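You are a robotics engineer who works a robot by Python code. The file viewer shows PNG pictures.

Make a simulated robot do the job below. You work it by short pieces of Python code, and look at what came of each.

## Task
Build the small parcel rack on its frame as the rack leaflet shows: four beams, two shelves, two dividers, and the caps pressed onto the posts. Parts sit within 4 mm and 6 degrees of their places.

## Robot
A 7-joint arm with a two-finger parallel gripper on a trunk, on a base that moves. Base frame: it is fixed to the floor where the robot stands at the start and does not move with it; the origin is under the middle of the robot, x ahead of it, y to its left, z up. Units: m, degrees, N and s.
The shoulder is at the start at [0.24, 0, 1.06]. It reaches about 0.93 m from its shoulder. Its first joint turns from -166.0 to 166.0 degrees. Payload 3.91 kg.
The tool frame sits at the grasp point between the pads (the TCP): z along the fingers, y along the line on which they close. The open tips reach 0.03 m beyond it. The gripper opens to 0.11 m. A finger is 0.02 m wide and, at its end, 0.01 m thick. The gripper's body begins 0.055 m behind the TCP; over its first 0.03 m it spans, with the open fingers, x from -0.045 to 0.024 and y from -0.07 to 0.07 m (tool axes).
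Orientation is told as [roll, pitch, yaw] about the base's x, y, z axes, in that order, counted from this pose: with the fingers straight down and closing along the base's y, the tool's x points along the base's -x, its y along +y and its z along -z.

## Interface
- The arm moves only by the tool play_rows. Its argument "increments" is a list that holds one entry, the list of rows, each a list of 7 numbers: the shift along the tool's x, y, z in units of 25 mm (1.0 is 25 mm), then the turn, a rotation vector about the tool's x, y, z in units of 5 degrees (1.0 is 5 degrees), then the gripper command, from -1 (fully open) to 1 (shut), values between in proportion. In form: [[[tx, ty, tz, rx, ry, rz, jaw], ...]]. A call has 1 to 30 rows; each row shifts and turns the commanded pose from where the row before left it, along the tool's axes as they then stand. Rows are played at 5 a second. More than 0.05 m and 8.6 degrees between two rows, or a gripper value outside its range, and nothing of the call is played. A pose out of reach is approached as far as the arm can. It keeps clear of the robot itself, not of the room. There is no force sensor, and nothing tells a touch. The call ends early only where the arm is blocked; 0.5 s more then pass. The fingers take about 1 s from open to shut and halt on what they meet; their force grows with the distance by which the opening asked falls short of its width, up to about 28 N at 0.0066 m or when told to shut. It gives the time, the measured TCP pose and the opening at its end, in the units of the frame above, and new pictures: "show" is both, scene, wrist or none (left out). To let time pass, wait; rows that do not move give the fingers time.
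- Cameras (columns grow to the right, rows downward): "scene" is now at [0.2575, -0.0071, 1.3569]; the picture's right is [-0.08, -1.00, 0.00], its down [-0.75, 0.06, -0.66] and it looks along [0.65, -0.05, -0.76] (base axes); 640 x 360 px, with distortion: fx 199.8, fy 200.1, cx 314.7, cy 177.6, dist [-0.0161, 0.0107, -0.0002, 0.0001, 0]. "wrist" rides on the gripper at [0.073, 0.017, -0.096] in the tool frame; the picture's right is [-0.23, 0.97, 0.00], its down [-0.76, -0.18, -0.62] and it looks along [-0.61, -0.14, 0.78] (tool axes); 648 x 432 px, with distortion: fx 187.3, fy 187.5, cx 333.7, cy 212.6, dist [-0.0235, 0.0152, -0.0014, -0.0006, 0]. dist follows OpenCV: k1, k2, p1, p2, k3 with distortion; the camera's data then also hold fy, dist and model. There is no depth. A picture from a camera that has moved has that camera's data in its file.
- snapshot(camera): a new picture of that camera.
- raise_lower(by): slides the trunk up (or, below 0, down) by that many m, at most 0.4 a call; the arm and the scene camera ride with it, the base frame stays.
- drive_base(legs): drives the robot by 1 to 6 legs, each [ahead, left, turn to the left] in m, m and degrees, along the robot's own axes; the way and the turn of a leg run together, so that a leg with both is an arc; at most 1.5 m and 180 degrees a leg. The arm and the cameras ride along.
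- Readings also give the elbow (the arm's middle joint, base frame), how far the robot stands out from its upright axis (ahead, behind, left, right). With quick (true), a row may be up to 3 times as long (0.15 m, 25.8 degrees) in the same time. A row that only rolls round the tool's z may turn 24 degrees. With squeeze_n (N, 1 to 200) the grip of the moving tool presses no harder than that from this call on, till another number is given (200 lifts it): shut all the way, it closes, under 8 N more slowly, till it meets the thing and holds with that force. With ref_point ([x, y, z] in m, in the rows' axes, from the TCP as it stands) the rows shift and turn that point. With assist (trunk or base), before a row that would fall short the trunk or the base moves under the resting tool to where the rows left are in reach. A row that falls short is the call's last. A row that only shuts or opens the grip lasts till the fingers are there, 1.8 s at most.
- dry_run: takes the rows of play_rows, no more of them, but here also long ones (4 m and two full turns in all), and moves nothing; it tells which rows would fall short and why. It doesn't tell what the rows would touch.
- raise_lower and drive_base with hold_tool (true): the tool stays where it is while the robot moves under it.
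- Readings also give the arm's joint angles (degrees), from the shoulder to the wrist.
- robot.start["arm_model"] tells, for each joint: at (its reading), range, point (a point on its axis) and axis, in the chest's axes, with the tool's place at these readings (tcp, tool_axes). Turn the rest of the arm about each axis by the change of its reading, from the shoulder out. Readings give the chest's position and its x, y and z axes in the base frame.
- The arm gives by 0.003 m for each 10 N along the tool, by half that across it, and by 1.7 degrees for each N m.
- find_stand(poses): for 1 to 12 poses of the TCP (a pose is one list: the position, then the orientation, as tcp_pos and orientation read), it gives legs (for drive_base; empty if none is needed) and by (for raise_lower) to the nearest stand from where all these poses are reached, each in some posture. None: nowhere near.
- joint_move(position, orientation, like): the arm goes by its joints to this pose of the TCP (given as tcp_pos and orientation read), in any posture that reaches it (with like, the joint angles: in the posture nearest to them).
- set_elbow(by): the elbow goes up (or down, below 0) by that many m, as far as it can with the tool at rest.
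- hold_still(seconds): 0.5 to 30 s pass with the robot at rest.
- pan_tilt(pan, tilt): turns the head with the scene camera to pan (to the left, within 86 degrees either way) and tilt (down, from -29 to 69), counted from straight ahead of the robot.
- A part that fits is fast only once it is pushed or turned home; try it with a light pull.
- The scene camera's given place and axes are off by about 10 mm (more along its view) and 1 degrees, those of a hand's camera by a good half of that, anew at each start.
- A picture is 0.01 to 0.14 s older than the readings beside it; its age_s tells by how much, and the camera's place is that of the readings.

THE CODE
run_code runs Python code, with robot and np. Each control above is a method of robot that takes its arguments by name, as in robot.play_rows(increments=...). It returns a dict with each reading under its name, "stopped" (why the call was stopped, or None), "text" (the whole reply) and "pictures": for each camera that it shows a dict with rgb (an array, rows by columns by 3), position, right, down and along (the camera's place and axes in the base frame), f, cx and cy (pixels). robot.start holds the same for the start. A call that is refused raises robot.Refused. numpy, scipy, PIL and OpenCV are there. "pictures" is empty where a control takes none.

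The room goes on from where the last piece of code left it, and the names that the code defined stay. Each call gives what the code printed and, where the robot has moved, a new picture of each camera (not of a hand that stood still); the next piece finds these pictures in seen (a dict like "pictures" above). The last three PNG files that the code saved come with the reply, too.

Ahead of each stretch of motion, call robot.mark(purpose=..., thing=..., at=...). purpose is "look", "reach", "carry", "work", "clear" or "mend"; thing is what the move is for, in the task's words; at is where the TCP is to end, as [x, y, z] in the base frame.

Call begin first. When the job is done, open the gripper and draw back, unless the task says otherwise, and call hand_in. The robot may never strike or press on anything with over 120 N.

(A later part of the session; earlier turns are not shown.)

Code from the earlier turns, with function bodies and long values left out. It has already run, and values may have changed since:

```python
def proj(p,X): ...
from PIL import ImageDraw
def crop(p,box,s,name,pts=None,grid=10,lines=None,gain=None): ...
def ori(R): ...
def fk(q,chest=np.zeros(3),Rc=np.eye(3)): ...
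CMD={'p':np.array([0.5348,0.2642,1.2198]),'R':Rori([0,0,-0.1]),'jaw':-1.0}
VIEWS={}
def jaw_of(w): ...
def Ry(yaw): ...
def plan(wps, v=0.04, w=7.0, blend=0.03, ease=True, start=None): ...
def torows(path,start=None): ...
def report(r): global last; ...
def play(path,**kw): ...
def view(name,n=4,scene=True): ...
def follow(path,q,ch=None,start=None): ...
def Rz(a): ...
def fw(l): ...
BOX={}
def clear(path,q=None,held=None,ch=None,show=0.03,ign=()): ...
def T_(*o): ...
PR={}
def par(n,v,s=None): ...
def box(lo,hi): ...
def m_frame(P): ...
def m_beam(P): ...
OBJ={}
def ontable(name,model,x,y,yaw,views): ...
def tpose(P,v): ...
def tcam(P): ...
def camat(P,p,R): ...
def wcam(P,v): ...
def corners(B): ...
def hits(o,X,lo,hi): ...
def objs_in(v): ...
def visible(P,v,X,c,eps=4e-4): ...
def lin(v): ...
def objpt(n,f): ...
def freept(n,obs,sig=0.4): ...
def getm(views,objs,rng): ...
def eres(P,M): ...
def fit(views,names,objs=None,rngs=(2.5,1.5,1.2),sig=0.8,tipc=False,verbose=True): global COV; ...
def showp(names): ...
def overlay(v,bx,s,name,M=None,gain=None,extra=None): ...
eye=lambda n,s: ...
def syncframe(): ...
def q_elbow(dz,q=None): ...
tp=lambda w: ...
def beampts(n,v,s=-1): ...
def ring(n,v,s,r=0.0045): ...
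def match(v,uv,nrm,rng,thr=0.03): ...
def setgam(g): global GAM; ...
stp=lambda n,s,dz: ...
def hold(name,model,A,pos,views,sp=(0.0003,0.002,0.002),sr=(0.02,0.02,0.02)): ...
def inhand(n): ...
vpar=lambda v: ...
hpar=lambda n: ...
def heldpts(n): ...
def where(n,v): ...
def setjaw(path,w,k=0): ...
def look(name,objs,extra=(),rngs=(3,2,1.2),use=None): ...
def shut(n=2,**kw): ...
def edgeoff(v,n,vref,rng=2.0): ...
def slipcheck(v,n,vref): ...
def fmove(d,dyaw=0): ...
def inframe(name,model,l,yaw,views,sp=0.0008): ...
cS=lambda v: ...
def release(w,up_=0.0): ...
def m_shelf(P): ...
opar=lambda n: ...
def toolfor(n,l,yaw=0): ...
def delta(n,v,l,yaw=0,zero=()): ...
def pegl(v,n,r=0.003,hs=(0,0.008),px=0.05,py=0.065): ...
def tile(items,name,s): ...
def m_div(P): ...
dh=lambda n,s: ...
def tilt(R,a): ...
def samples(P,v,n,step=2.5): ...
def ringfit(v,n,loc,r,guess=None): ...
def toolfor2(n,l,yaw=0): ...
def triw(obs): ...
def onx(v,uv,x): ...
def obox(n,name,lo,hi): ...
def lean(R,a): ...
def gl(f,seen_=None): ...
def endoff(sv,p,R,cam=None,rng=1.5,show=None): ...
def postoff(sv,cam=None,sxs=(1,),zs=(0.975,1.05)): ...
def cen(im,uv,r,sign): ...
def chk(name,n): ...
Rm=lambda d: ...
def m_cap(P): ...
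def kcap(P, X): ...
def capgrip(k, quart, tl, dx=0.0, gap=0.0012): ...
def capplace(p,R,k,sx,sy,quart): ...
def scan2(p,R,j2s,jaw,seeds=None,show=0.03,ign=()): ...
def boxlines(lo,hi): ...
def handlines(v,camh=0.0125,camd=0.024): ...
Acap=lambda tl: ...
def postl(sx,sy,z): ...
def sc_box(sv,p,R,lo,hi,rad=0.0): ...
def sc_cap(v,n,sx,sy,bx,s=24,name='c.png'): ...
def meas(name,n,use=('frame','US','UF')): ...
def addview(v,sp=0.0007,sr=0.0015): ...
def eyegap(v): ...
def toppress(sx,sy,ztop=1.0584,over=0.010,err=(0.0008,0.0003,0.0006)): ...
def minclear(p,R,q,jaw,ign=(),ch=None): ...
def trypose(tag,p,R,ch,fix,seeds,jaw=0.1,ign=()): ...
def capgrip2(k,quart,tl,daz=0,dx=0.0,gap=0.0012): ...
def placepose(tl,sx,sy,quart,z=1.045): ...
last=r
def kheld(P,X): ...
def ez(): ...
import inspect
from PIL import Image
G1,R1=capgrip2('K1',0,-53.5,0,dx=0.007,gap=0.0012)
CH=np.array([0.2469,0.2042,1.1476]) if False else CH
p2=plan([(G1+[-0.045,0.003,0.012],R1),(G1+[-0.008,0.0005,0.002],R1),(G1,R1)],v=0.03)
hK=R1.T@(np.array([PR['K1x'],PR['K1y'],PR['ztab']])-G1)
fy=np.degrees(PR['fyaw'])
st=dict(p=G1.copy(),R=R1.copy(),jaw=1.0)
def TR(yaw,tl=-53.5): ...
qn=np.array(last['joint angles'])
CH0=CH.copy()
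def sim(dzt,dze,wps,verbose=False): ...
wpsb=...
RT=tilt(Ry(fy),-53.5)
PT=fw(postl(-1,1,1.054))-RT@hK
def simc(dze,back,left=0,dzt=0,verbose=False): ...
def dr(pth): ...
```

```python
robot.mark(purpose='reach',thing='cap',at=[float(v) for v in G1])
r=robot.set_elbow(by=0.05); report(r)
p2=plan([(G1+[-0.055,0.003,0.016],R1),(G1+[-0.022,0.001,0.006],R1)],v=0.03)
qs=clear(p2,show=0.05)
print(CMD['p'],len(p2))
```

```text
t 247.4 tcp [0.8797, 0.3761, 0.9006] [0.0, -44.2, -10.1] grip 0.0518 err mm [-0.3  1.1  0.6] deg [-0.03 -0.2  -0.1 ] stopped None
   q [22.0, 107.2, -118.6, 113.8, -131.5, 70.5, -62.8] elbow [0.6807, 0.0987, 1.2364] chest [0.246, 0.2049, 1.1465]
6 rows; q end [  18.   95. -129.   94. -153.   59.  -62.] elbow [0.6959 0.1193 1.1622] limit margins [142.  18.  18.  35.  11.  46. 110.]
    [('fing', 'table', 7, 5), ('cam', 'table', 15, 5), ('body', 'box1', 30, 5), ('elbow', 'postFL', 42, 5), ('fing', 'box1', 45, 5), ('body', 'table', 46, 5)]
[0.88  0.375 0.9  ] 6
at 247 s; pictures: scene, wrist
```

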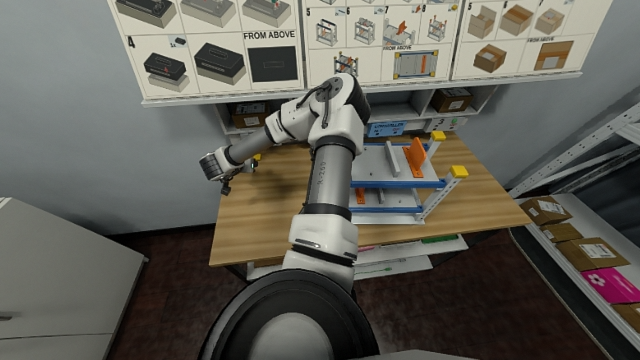

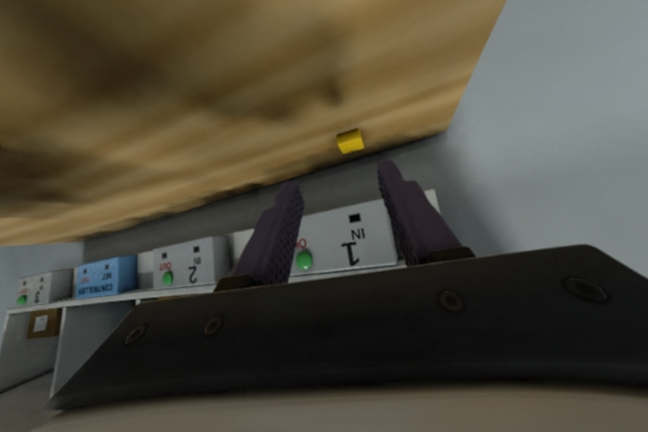

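```python
play(p2)
v=view('113'); addview('W113'); OBJ['K1']['views'].append('W113')
fit(['W113'],['K1x','K1y','K1yaw'],objs=['K1'],rngs=(4,2.5,1.5))
showp(['K1x','K1y','K1yaw'])
cw=wcam(PR,'W113'); u=proj(cw,np.array([[PR['K1x'],PR['K1y'],0.787]]))[0]; print(u,cw['position'])
overlay('W113',(int(u[0])-50,int(u[1])-35,int(u[0])+50,int(u[1])+45),10,'a.png')
```

```text
t 249.0 tcp [0.9761, 0.368, 0.8136] [-0.1, -53.4, -3.1] grip 0.0518 err mm [ 1.5 -0.  -0.5] deg [-0.05  0.1   0.12] stopped None
   q [17.5, 95.6, -128.8, 94.5, -152.5, 58.7, -62.4] elbow [0.6965, 0.1193, 1.1614] chest [0.2461, 0.2047, 1.1469]
W113/K1 n32 rms0.36;
pts []
K1x=1020.19(0.59) K1y=365.25(0.32) K1yaw=-2.55(1.89)
[337.4945 174.5871] [0.8749 0.3861 0.8136]
at 249 s; pictures: scene, wrist, a.png
```

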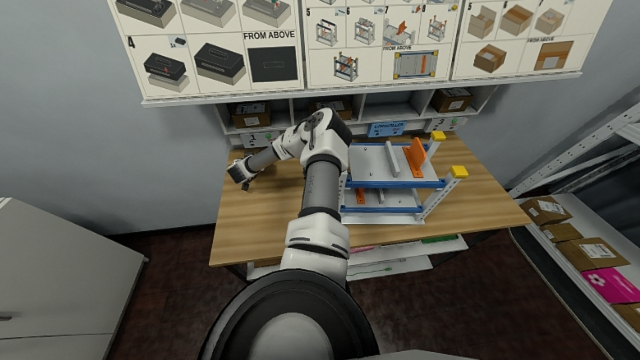

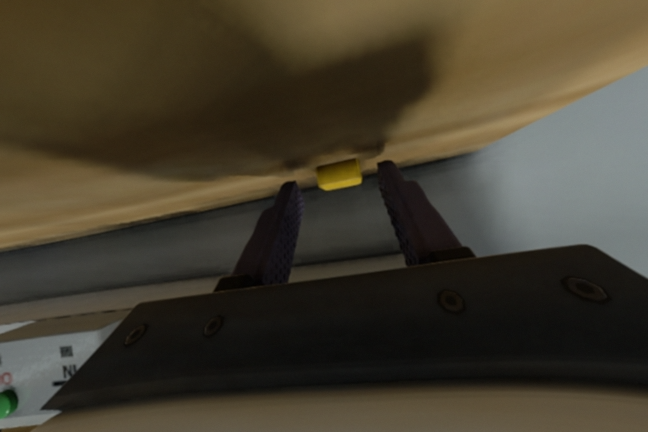

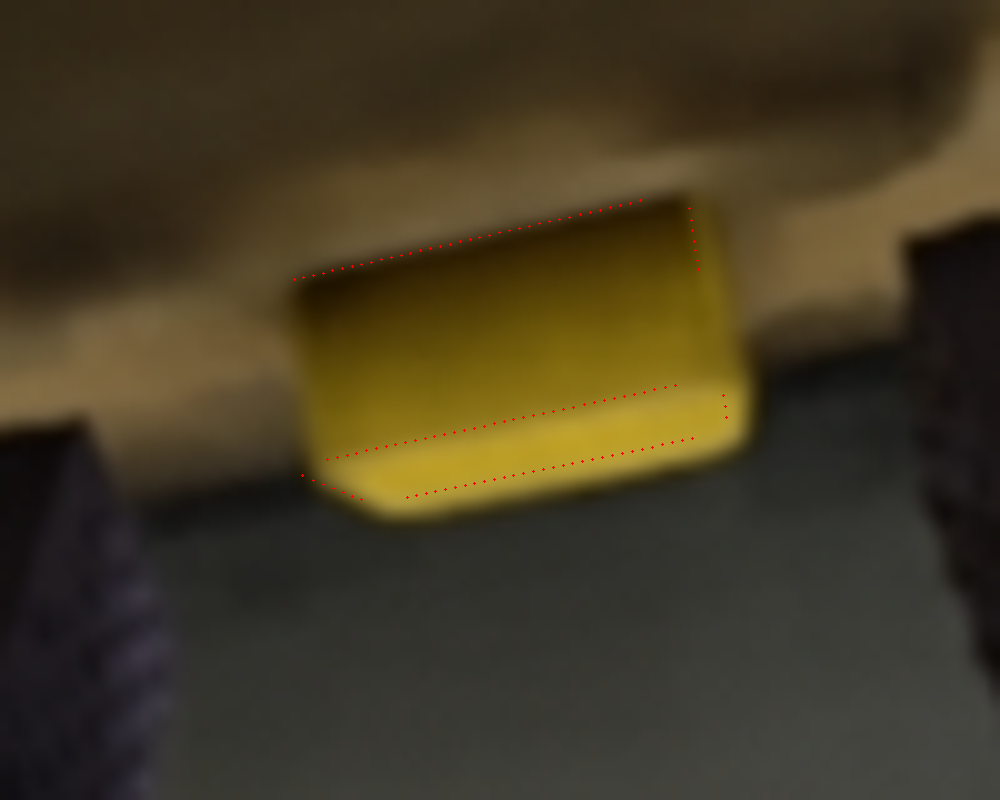

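```python
for k,o in OBJ.items():
    if o['model'] is m_cap: print(k,o['views'])
c=m_cap.__code__; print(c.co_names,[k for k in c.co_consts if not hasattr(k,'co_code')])
print({k:round(PR[k]*1000,2) for k in PR if not k.startswith('W') and len(k)<8})
print(BOX['postFL'][1])
tiles=[]
for k,o in OBJ.items():
    if o['model'] is m_cap:
        for vn_ in o['views']:
            if vn_[0]!='W': continue
            pos,Rm=o['pose'](PR,vn_)[:2]
            if np.shape(pos)!=(3,): pos,Rm=Rm,pos
            cw=wcam(PR,vn_); d=np.linalg.norm(pos-np.array(cw['position']))
            if d<0.2:
                u=proj(cw,(pos+Rm@[0,0,0.007])[None])[0]
                a=VIEWS[vn_]['rgb']; x0,y0=int(u[0])-40,int(u[1])-40
                if x0<0 or y0<0 or x0+80>648: continue
                im=Image.fromarray(np.clip(a[y0:y0+80,x0:x0+80],0,255).astype(np.uint8)).resize((320,320),Image.BICUBIC)
                ImageDraw.Draw(im).text((2,2),f'{k} {vn_} {d:.3f}',fill=(255,255,255)); tiles.append(im)
print(len(tiles))
tiles=tiles[:20]
M_=Image.new('RGB',(320*5,320*((len(tiles)+4)//5)))
for i,t in enumerate(tiles): M_.paste(t,(320*(i%5),320*(i//5)))
M_.save('a.png')
```

```text
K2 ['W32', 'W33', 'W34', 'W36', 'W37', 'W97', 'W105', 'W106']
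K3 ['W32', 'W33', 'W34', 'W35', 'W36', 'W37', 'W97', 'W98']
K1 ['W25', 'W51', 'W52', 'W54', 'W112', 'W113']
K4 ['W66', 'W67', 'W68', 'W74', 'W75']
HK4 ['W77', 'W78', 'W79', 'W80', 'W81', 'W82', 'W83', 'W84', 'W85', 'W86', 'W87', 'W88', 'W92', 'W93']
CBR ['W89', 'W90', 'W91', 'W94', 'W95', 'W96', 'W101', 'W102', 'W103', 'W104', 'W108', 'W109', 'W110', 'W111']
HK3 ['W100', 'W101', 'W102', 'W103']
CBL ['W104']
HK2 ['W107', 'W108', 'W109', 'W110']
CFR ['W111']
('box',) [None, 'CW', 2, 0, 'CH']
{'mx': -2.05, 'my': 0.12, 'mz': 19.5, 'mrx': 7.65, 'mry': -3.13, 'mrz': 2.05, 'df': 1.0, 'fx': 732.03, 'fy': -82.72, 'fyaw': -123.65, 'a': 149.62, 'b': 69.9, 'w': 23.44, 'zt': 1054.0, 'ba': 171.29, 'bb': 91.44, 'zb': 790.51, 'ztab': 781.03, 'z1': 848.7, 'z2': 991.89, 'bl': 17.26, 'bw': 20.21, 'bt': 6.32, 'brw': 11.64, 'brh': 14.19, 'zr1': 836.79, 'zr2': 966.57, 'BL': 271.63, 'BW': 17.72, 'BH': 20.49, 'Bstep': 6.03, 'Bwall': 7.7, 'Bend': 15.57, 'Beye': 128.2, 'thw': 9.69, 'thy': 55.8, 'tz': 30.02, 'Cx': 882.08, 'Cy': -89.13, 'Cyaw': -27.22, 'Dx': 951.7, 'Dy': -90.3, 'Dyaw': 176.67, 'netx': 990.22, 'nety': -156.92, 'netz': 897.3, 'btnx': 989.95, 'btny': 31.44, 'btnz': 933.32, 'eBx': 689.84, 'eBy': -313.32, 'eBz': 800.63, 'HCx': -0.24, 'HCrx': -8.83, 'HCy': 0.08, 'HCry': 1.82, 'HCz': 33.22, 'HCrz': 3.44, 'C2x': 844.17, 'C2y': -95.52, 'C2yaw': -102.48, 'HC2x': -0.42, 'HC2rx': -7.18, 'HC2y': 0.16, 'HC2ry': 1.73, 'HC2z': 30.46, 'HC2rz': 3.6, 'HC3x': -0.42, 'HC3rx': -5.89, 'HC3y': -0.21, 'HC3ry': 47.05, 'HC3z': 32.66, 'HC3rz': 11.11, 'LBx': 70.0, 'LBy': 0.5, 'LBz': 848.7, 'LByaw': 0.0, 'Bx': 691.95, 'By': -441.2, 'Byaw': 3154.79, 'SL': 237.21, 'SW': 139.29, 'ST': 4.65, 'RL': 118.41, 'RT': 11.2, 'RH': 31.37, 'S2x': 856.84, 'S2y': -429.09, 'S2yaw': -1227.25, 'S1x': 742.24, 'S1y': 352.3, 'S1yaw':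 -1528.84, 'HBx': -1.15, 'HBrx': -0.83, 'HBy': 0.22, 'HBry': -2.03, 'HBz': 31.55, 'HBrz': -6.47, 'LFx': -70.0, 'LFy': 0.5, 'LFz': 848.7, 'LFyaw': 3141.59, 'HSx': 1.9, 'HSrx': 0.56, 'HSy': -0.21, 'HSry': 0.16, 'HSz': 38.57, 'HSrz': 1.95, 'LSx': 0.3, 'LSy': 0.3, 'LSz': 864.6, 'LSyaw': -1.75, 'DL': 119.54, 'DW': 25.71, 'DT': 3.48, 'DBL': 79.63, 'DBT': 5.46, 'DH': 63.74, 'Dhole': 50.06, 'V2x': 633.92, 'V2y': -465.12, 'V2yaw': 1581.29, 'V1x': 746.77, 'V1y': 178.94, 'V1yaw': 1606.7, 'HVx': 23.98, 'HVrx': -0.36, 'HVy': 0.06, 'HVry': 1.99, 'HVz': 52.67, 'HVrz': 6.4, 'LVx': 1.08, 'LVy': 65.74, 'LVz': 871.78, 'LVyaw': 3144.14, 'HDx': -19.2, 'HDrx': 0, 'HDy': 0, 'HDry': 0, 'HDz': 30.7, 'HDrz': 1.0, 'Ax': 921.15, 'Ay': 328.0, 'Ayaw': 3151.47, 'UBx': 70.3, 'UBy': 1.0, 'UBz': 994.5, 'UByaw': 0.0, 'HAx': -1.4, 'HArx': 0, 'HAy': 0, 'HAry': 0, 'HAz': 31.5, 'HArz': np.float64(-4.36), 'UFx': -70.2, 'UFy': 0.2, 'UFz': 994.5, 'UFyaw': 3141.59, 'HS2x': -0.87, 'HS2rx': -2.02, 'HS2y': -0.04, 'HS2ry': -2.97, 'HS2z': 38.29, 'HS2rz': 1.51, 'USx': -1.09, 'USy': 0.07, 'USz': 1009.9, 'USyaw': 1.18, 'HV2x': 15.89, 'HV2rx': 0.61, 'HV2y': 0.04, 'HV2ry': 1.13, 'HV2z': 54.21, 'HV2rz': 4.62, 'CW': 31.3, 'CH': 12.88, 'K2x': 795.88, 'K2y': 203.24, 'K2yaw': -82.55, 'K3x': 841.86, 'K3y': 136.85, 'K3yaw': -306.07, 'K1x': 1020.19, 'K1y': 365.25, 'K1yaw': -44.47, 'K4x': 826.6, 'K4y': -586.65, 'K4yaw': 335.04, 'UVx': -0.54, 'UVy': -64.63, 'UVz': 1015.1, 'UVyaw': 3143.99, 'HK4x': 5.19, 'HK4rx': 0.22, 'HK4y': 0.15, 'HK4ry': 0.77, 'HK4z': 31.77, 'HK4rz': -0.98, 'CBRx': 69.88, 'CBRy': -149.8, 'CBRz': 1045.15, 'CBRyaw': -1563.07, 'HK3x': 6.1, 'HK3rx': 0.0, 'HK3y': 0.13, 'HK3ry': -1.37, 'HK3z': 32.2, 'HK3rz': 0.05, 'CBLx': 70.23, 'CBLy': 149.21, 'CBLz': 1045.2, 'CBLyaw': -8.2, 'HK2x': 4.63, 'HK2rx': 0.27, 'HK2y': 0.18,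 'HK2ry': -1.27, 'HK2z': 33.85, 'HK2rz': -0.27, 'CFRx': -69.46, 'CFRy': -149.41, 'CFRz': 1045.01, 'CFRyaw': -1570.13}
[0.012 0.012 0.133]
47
at 249 s; pictures: a.png
```

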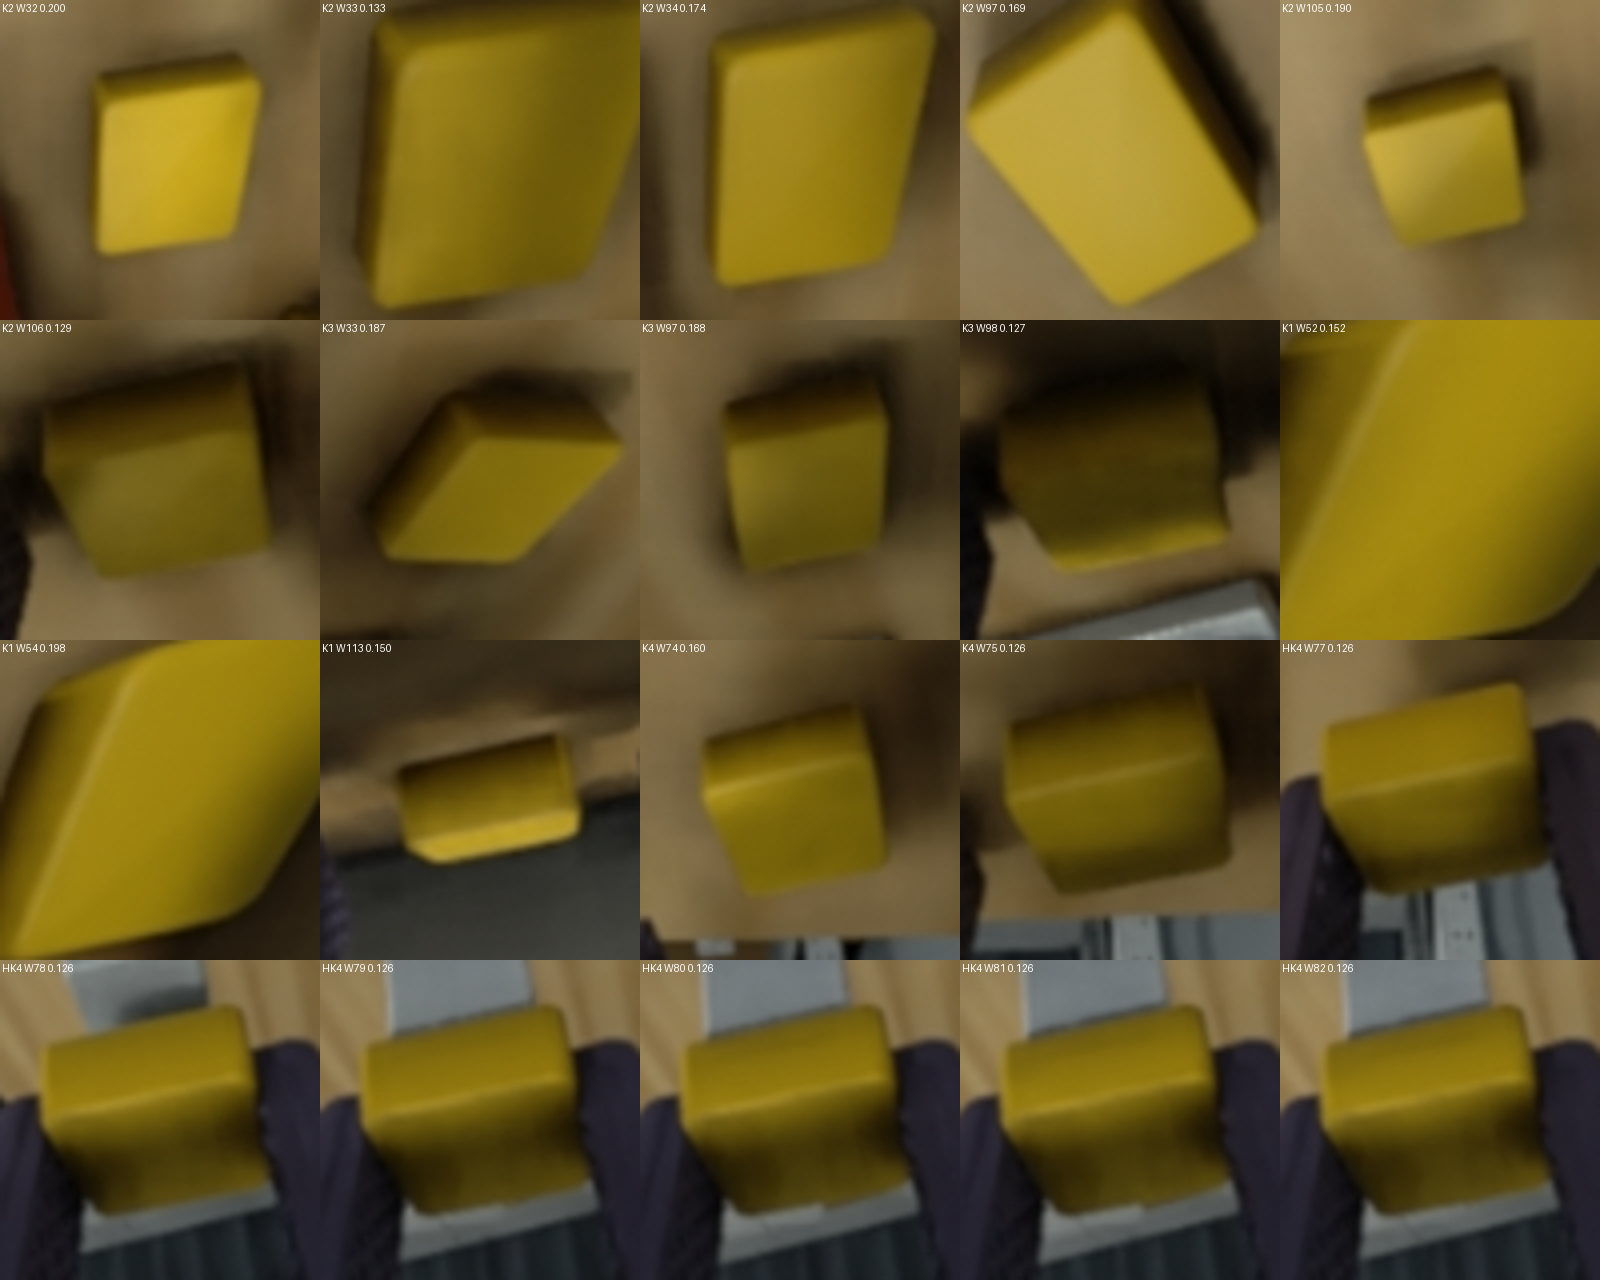

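```python
from scipy.spatial import ConvexHull
from scipy.ndimage import map_coordinates
from scipy.optimize import least_squares
_sp=np.array([[np.cos(a)*np.cos(b),np.sin(a)*np.cos(b),np.sin(b)] for a in np.radians(np.arange(0,360,15)) for b in np.radians(np.arange(-90,91,22.5))])
def rbox(w,h,r):
    C=np.array([[a*(w/2-r),b*(w/2-r),c] for a in(-1,1) for b in(-1,1) for c in(r,h-r)])
    return (C[:,None]+r*_sp[None]).reshape(-1,3)
def hullpts(uv,step=1.5):
    H=uv[ConvexHull(uv).vertices]; H2=np.vstack([H,H[:1]])
    s=np.r_[0,np.cumsum(np.linalg.norm(np.diff(H2,axis=0),axis=1))]
    t=np.arange(0,s[-1],step); P=np.c_[np.interp(t,s,H2[:,0]),np.interp(t,s,H2[:,1])]
    T=np.roll(P,-1,0)-np.roll(P,1,0); T/=np.linalg.norm(T,axis=1)[:,None]
    N=np.c_[T[:,1],-T[:,0]]
    if np.mean(np.sum(N*(P-P.mean(0)),1))<0: N=-N
    return P,N
def sdist(uv,X):
    eq=ConvexHull(uv).equations
    return (X@eq[:,:2].T+eq[:,2]).max(1)
def edgepts(img,P,N,rng=3.0,thr=12):
    t=np.arange(-rng-2.5,rng+2.51,0.25); out=[]
    lin=(np.asarray(img,float)/255)**2.2
    for p,n in zip(P,N):
        xy=p+t[:,None]*n
        pr=np.stack([map_coordinates(np.asarray(img,float)[...,c],[xy[:,1],xy[:,0]],order=1) for c in range(3)],1)
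        # yellowness: share of blue falls inside the cap
        yl=(pr[:,1]-pr[:,2]*1.3)
        g=-np.gradient(np.convolve(yl,np.ones(5)/5,'same'),t); g[np.abs(t)>rng]=0
        i=g.argmax()
        if abs(t[i])>rng-0.3: continue
        a=pr[max(i-9,0):i-5].mean(0); b=pr[i+6:i+10].mean(0); d=b-a
        if np.linalg.norm(d)<thr*2: continue
        s=(pr-a)@d/(d@d); seg=slice(max(i-7,0),i+8)
        e=t[seg][0]-0.125+0.25*np.sum(1-np.clip(s[seg],0,1))
        out.append(p+e*n)
    return np.array(out)
def silfit(items,x0,mk,its=(3,2,1.5),prior=None):
    xx=np.array(x0,float)
    for rg in its:
        E=[edgepts(VIEWS[vn_]['rgb'],*hullpts(proj(wcam(PR,vn_),mk(xx,it))),rng=rg) for it in items for vn_ in [it[1]]]
        cws=[wcam(PR,it[1]) for it in items]
        def res(z):
            o=[sdist(proj(cw_,mk(z,it)),e) for it,cw_,e in zip(items,cws,E) if len(e)]
            if prior: o.append(prior(z))
            return np.concatenate(o)
        so=least_squares(res,xx,loss='soft_l1',f_scale=0.3,diff_step=None,x_scale=1.0,jac='3-point'); xx=so.x
    rs=[sdist(proj(cw_,mk(xx,it)),e) for it,cw_,e in zip(items,cws,E)]
    cov=np.linalg.pinv(so.jac.T@so.jac)*0.3**2
    return xx,np.sqrt(np.diag(cov)),E,rs
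def silshow(vn_,X,E,name,s=12):
    uv=proj(wcam(PR,vn_),X); P,N=hullpts(uv,0.7); c=P.mean(0); x0,y0=int(c[0])-38,int(c[1])-32
    im=Image.fromarray(np.clip(VIEWS[vn_]['rgb'][y0:y0+64,x0:x0+76]*1.3,0,255).astype(np.uint8)).resize((76*s,64*s),Image.BICUBIC); d=ImageDraw.Draw(im)
    for Q,col in((P,(255,0,0)),(E,(0,255,255))):
        for a,b in (Q-[x0,y0]+0.5)*s: d.ellipse([a-1.5,b-1.5,a+1.5,b+1.5],fill=col)
    im.save(name)
# calibrate the shape on earlier held caps
def mkh(z,it):
    nm,vn_=it; pos,Rm=OBJ[nm]['pose'](PR,vn_)[:2]
    if np.shape(pos)!=(3,): pos,Rm=Rm,pos
    k=3+3*['HK4','HK3','HK2'].index(nm)
    return pos+(rbox(z[0]/1e3,z[1]/1e3,z[2]/1e3)+z[k:k+3]/1e3)@Rm.T
items=[('HK4','W77'),('HK4','W78'),('HK3','W100'),('HK3','W101'),('HK2','W107'),('HK2','W108')]
z,sd,E,rs=silfit(items,[31.5,13,1.5]+[0]*9,mkh,prior=lambda z:z[3:]*0.3/0.4*3)
print(z.round(2),sd.round(2),[ (len(r_),r_.std().round(2)) for r_ in rs])
silshow('W101',mkh(z,items[3]),E[3],'a.png')
ZC=z[:3].copy()
def mkt(z,it): return np.array([z[0]/1e3,z[1]/1e3,PR['ztab']+z[3]/1e3])+rbox(*(ZC/1e3))@Rz(np.radians(z[2])).T
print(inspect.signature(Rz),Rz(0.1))
```

```text
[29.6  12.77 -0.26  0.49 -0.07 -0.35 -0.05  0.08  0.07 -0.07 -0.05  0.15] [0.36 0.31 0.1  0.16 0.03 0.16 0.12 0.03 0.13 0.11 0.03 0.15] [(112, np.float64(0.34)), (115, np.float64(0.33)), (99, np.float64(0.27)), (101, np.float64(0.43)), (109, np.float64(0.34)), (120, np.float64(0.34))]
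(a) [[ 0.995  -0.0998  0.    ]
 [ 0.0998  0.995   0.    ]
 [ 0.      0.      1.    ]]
at 249 s; pictures: a.png
```

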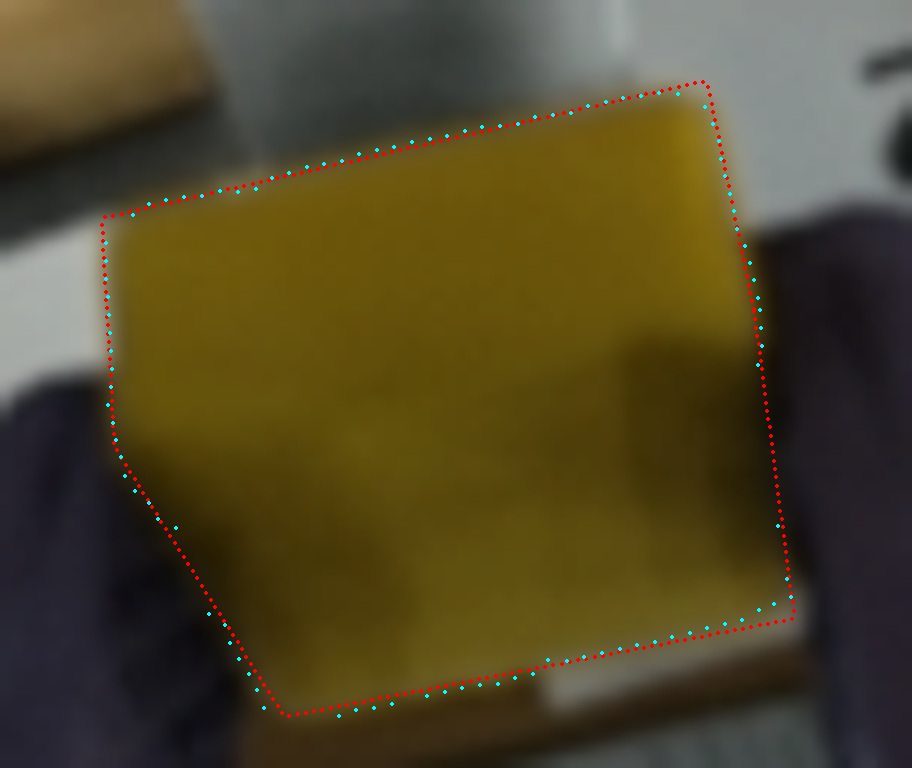

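```python
GAM=2.2
def edgepts(img,P,N,rng=3.0,thr=12):
    t=np.arange(-rng-3,rng+3.01,0.25); out=[]
    img=np.asarray(img,float); lin=(np.clip(img,0,255)/255)**GAM
    for p,n in zip(P,N):
        xy=p+t[:,None]*n
        pr=np.stack([map_coordinates(img[...,c],[xy[:,1],xy[:,0]],order=1) for c in range(3)],1)
        pl=np.stack([map_coordinates(lin[...,c],[xy[:,1],xy[:,0]],order=1) for c in range(3)],1)
        yl=(pr[:,1]-pr[:,2]*1.3)
        g=-np.gradient(np.convolve(yl,np.ones(5)/5,'same'),t); g[np.abs(t)>rng]=0
        i=g.argmax()
        if abs(t[i])>rng-0.3: continue
        if np.linalg.norm(pr[i+8:i+12].mean(0)-pr[i-11:i-7].mean(0))<thr*2: continue
        a=pl[i-11:i-7].mean(0); b=pl[i+8:i+12].mean(0); d=b-a
        s=(pl-a)@d/(d@d); seg=slice(i-9,i+10)
        e=t[seg][0]-0.125+0.25*np.sum(1-np.clip(s[seg],0,1))
        out.append(p+e*n)
    return np.array(out)
_rb=rbox
def rbox(w,h,r):
    r=abs(r)+1e-5
    C=np.array([[a*(w/2-r),b*(w/2-r),c] for a in(-1,1) for b in(-1,1) for c in(r,h-r)])
    return (C[:,None]+r*_sp[None]).reshape(-1,3)
for GAM in(1.6,2.2):
    z,sd,E,rs=silfit(items,[31.5,13,1.5]+[0]*9,mkh,prior=lambda z:z[3:]*0.3/0.4*3)
    print(GAM,z.round(2),sd.round(2)[:3],[ (len(r_),float(r_.std().round(2))) for r_ in rs])
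silshow('W101',mkh(z,items[3]),E[3],'a.png')
ZC=z[:3].copy()
for vn_ in('W112','W113'):
  for y0 in(-3,4):
    zz,sd,E,rs=silfit([('K1',vn_)],[1019,366,y0,0],mkt,its=(4,3,2),prior=lambda z:z[3:]*0.3/0.7*3)
    print(vn_,zz.round(2),sd.round(2),len(rs[0]),rs[0].std().round(2))
silshow('W113',mkt(zz,None),E[0],'b.png')
```

```text
1.6 [30.33 13.87  0.    0.21 -0.04 -0.68 -0.87  0.2   0.08 -0.24 -0.03 -0.25] [0.08 0.29 0.8 ] [(119, 0.36), (117, 0.43), (100, 0.34), (106, 0.38), (112, 0.46), (123, 0.46)]
2.2 [30.19 14.05  0.    0.24 -0.03 -0.75 -1.08  0.23  0.17 -0.11 -0.04 -0.48] [0.1  0.31 1.22] [(119, 0.44), (117, 0.55), (100, 0.38), (101, 0.4), (112, 0.45), (124, 0.56)]
W112 [1018.01  366.04   -4.66   -0.14] [0.5  0.13 0.47 0.27] 57 0.27
W112 [1018.01  366.04   -4.65   -0.14] [0.5  0.13 0.47 0.27] 57 0.27
W113 [1017.44  367.19   -3.6     0.27] [0.38 0.14 0.55 0.09] 89 0.39
W113 [1017.41  367.2    -3.54    0.29] [0.38 0.14 0.56 0.09] 89 0.39
at 249 s; pictures: a.png, b.png
```

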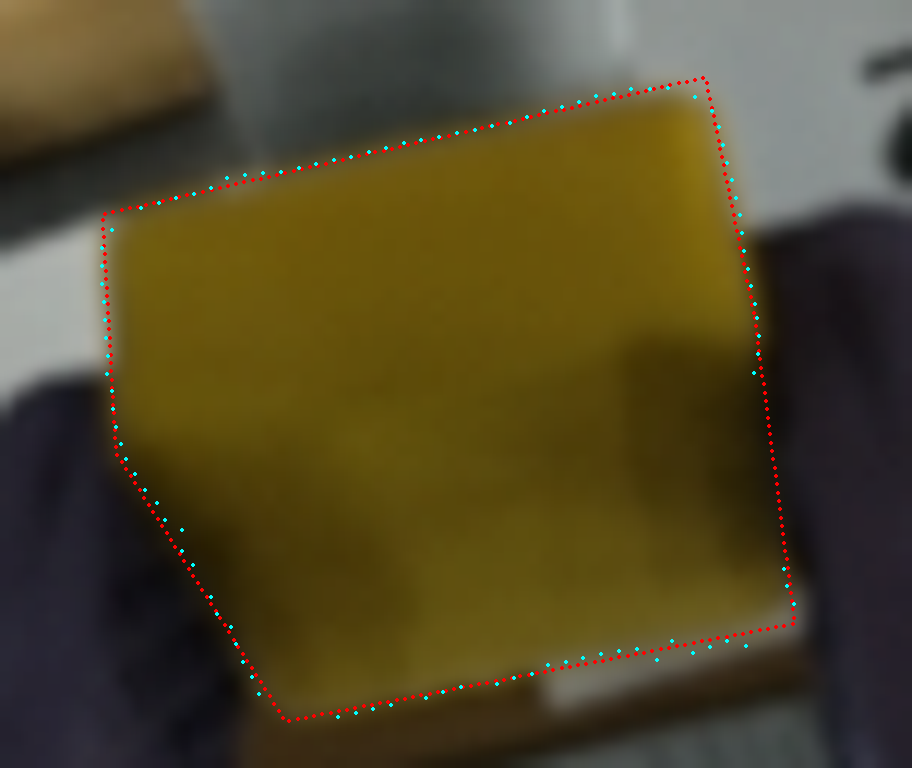

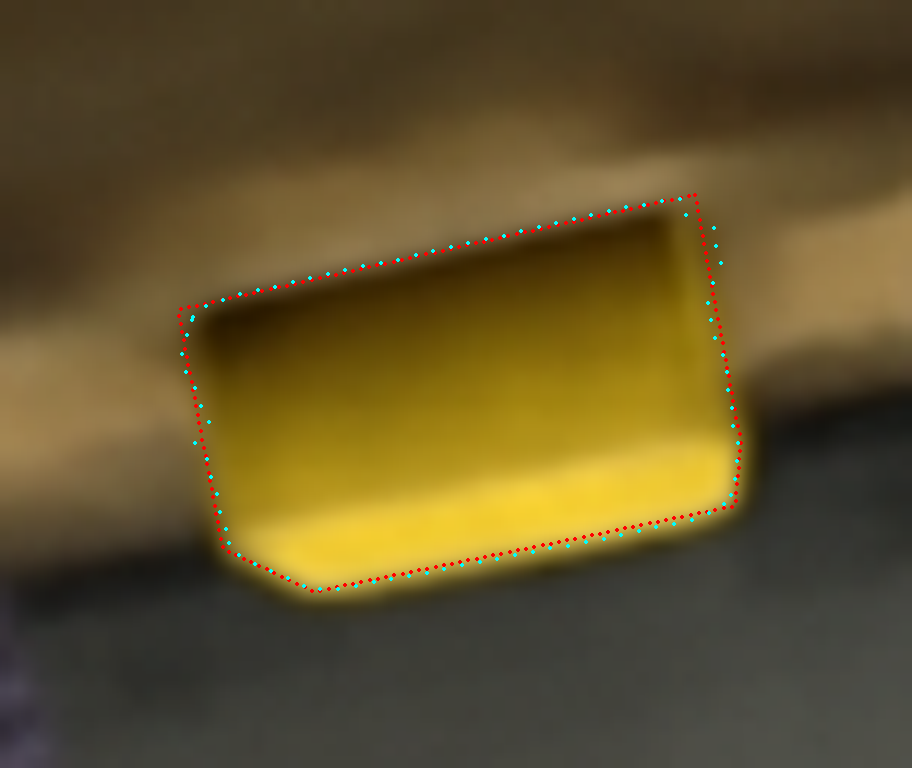

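```python
PR['K1x']=1.0182; PR['K1y']=0.3667; PR['K1yaw']=np.radians(-3.8)
G1,R1=capgrip2('K1',0,-53.5,0,dx=0.007,gap=0.002)
G1=G1-[0.0012,0,0]
pin=plan([(G1+[-0.008,0.0004,0.0015],R1),(G1,R1)],v=0.015)
print(G1); clear(pin,show=0.03)
qg=follow(pin,np.array(last['joint angles']))[-1]
st=dict(p=G1.copy(),R=R1.copy(),jaw=1.0)
sv={k:PR[k] for k in('K1x','K1y','K1yaw')}
for d in(0.07,0.09,0.11):
    S=np.array([-d,0,0])
    ps=plan([(G1+[-0.008,0,0.0015],R1),(G1+S+[0.008,0,0.0015],R1),(G1+S,R1)],start=st,v=0.03)
    qa=follow(ps,qg,start=st)[-1]
    PR['K1x']=sv['K1x']-d
    sw=[capgrip2('K1',0,tl,0,dx=dx,gap=g) for tl,dx,g in((-47,0.006,0.003),(-40,0.004,0.003),(-33,0.002,0.003),(-26,0.001,0.0025),(-20,0,0.0015))]
    PR.update(sv)
    sw=[(a,b,jaw_of(0.044)) for a,b in sw]
    keep=dict(CMD); CMD.update(p=ps[-1][0],R=R1)
    try: print(d); clear(sw,q=qa,show=0.05)
    finally: CMD.update(keep)
print(BOX['pigeon'][:2],BOX['ledge'][:2])
```

```text
[0.9941 0.3682 0.8089]
3 rows; q end [  17.   94. -129.   90. -152.   56.  -63.] elbow [0.6979 0.1275 1.1547] limit margins [146.  29.  18.  54.  11.  57. 109.]
    [('fing', 'table', 2, 2), ('cam', 'table', 10, 2), ('body', 'box1', 11, 2)]
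0.07
5 rows; q end [  19.   99. -123.   87. -101.   52. -101.] elbow [0.6929 0.1152 1.1893] limit margins [144.  24.  19.  45.  17.  54.  71.]
    [('fing', 'table', 2, 4), ('body', 'box1', 20, 4), ('cam', 'table', 27, 0), ('wrist', 'box1', 38, 4), ('body', 'rail', 47, 4), ('body', 'btn1', 48, 4), ('fing', 'box1', 49, 4)]
0.09
5 rows; q end [  20.  100. -123.   92. -103.   52.  -97.] elbow [0.6903 0.1078 1.1947] limit margins [143.  23.  19.  41.  16.  52.  75.]
    [('fing', 'table', 2, 4), ('cam', 'table', 27, 0), ('body', 'box1', 40, 4)]
0.11
5 rows; q end [  22.  101. -123.   96. -105.   53.  -94.] elbow [0.6877 0.1008 1.1988] limit margins [142.  23.  19.  38.  15.  49.  78.]
    [('fing', 'table', 2, 4), ('cam', 'table', 27, 0)]
(array([ 1.1015, -0.05  ,  1.0425]), array([0.0985, 0.55  , 0.0975])) (array([ 1.0465, -0.05  ,  1.1515]), array([0.1535, 0.67  , 0.0135]))
at 249 s; pictures: none, as the robot has not moved
```

```python
play(pin)
shut(3)
print(last.get('opening',None), [k for k in last.keys()][:20])
v=view('114'); addview('W114')
cw=wcam(PR,'W114'); u=proj(cw,np.array([[PR['K1x'],PR['K1y'],0.787]]))[0]
crop(VIEWS['W114'],(int(u[0])-70,int(u[1])-45,int(u[0])+70,int(u[1])+55),8,'a.png',gain=(0,170),grid=1000)
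```

```text
t 250.1 tcp [0.9947, 0.3698, 0.8092] [-0.2, -53.9, -3.5] grip 0.0518 err mm [0.6 1.6 0.3] deg [-0.14 -0.39  0.14] stopped None
   q [16.1, 94.3, -128.9, 89.8, -152.2, 56.8, -63.4] elbow [0.7, 0.1269, 1.1524] chest [0.246, 0.2048, 1.1469]
t 251.2 tcp [0.9949, 0.3692, 0.808] [-0.1, -53.9, -3.5] grip 0.0312 err mm [ 0.8  1.  -0.9] deg [-0.08 -0.4   0.22] stopped None
   q [16.2, 94.3, -128.9, 89.9, -152.2, 56.8, -63.4] elbow [0.7, 0.1269, 1.1524] chest [0.246, 0.2048, 1.1469]
None ['stopped', 'text', 't', 'tcp_pos', 'orientation', 'grip_width', 'joint angles', 'elbow', "joints allow a turn about the tool's z of", 'trunk travel left (down, up)', 'robot x, y, heading', 'stands out', 'chest position', 'chest axes', 'head pan, tilt', 'pictures']
at 251 s; pictures: scene, wrist, a.png
```

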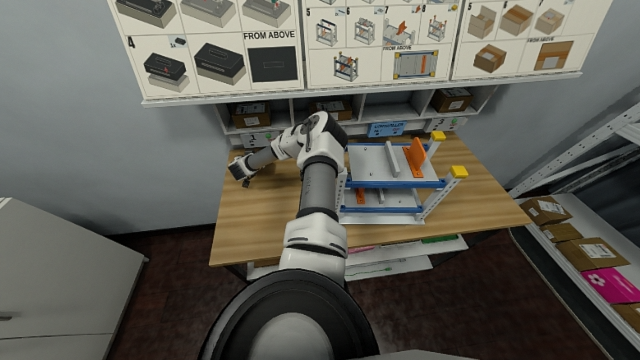

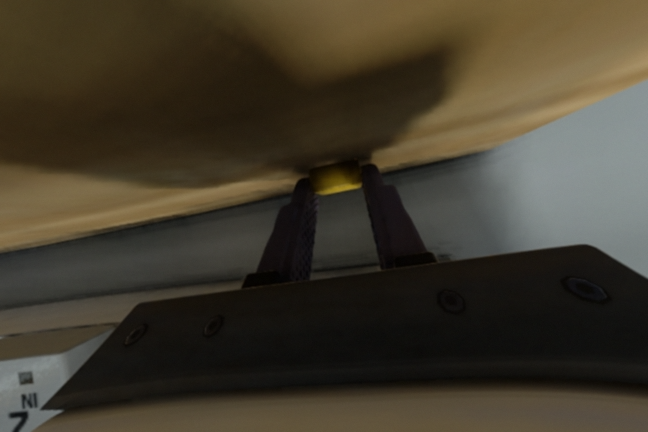

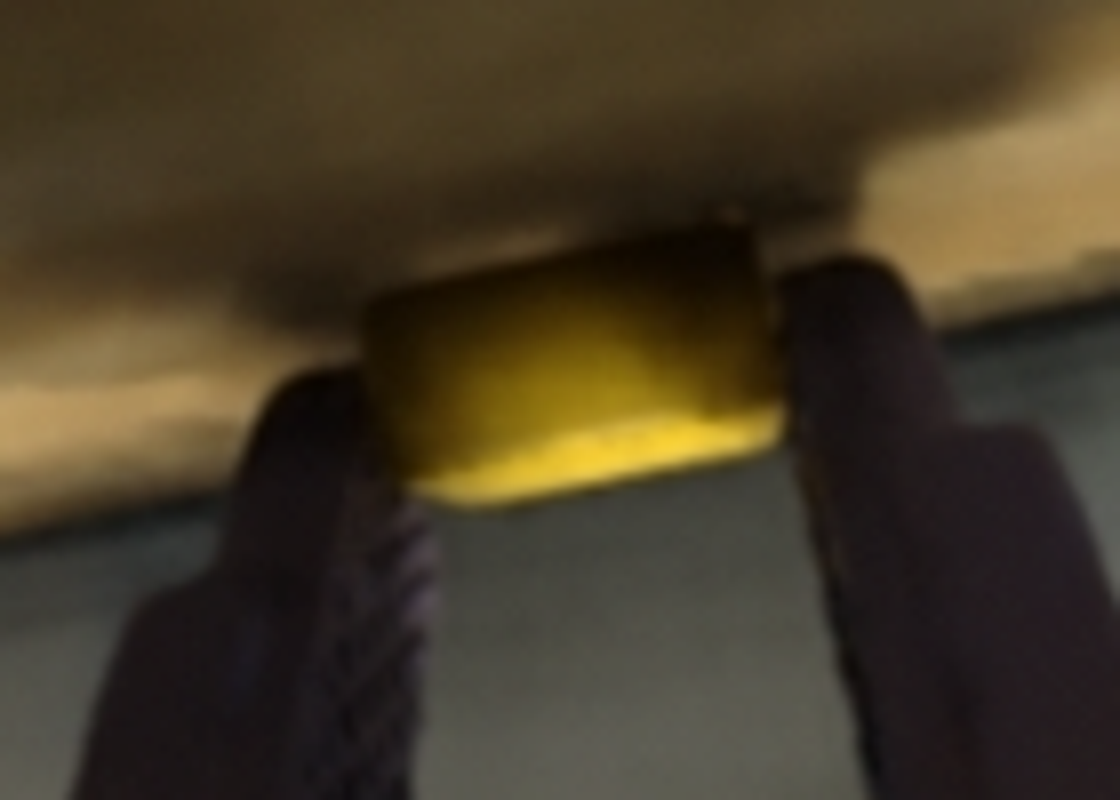

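```python
d=0.085; S=np.array([-d,0,0])
robot.mark(purpose='carry',thing='cap',at=[float(v) for v in G1+S])
play(plan([(G1+[-0.008,0,0.002],R1),(G1+S+[0.008,0,0.002],R1),(G1+S+[0,0,0.0003],R1)],v=0.03))
assert last['grip_width']>0.028
PR['K1x']-=d; PR['K1y']+=0.001
v=view('115'); addview('W115')
cw=wcam(PR,'W115'); u=proj(cw,np.array([[PR['K1x'],PR['K1y'],0.787]]))[0]
crop(VIEWS['W115'],(int(u[0])-70,int(u[1])-45,int(u[0])+70,int(u[1])+55),8,'a.png',gain=(0,170),grid=1000)
c=release.__code__; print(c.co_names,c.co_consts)
```

```text
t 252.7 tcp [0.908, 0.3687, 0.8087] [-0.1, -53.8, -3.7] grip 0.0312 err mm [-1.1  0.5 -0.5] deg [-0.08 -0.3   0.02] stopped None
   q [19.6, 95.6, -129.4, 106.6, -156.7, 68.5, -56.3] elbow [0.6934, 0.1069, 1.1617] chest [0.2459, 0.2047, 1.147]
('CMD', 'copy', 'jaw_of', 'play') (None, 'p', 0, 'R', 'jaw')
at 253 s; pictures: scene, wrist, a.png
```

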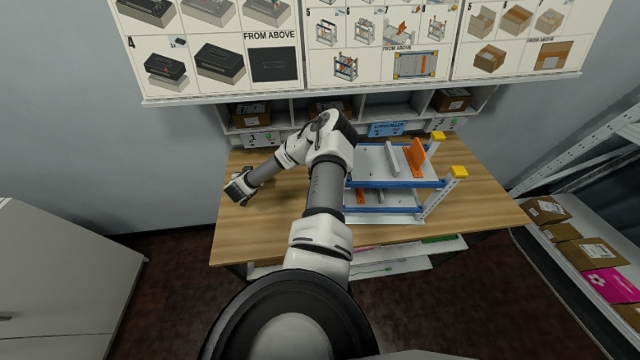

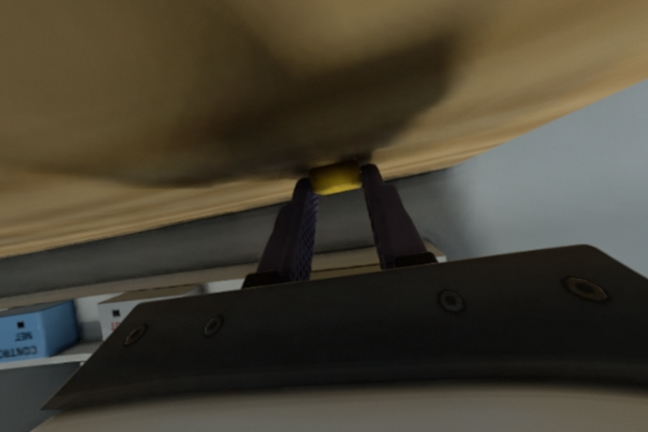

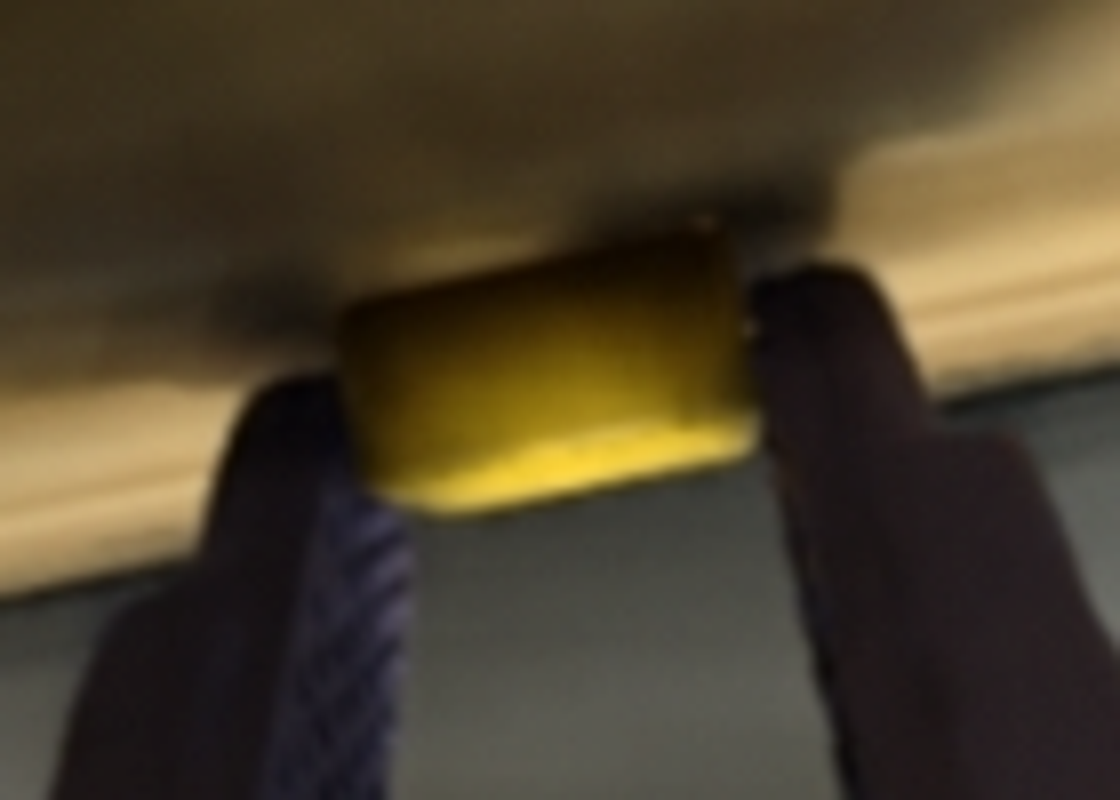

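```python
PR['K1x']=1.0182-0.0868; PR['K1y']=0.3675; PR['K1yaw']=np.radians(-3.7)
sw=[capgrip2('K1',0,tl,0,dx=dx,gap=g) for tl,dx,g in((-49,0.006,0.003),(-42,0.0045,0.0035),(-35,0.003,0.0035),(-28,0.0015,0.003),(-23,0.0005,0.0025),(-20,0,0.0017))]
G2,R2=sw[-1]
sw=[(a,b,jaw_of(0.046)) for a,b in sw]
clear(sw,show=0.04)
robot.mark(purpose='reach',thing='cap',at=[float(v) for v in G2])
release(0.046)
assert last['grip_width']>0.042
play(sw)
v=view('116'); addview('W116')
OBJ['K1']['views']=['W116']
fit(['W116'],['K1x','K1y','K1yaw'],objs=['K1'],rngs=(4,2.5,1.5))
showp(['K1x','K1y','K1yaw'])
cw=wcam(PR,'W116'); u=proj(cw,np.array([[PR['K1x'],PR['K1y'],0.787]]))[0]
overlay('W116',(int(u[0])-50,int(u[1])-40,int(u[0])+50,int(u[1])+45),10,'a.png',gain=(0,170))
print(capgrip2('K1',0,-20,0,gap=0.0017)[0]-CMD['p'])
```

```text
6 rows; q end [  20.  100. -123.   91. -103.   53.  -98.] elbow [0.6908 0.1088 1.1931] limit margins [143.  23.  19.  41.  14.  51.  74.]
    [('fing', 'table', 2, 5), ('cam', 'table', 23, 0), ('body', 'box1', 37, 5)]
t 253.4 tcp [0.9073, 0.368, 0.8063] [-0.2, -53.8, -3.7] grip 0.0458 err mm [-1.8 -0.2 -2.9] deg [-0.14 -0.29 -0.06] stopped None
   q [19.6, 95.5, -129.5, 106.6, -156.8, 68.5, -56.2] elbow [0.6935, 0.106, 1.1611] chest [0.246, 0.2048, 1.1469]
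t 255.1 tcp [0.9247, 0.3687, 0.8132] [0.1, -20.4, -3.3] grip 0.0458 err mm [ 0.7  0.7 -1.1] deg [ 0.07 -0.4   0.43] stopped None
   q [19.8, 100.1, -122.5, 91.4, -103.0, 52.4, -97.8] elbow [0.6885, 0.1117, 1.1902] chest [0.246, 0.2046, 1.1469]
W116/K1 n43 rms0.41;
pts []
K1x=933.30(0.16) K1y=366.64(0.16) K1yaw=-3.90(0.85)
[ 0.0019 -0.0008  0.    ]
at 255 s; pictures: scene, wrist, a.png
```

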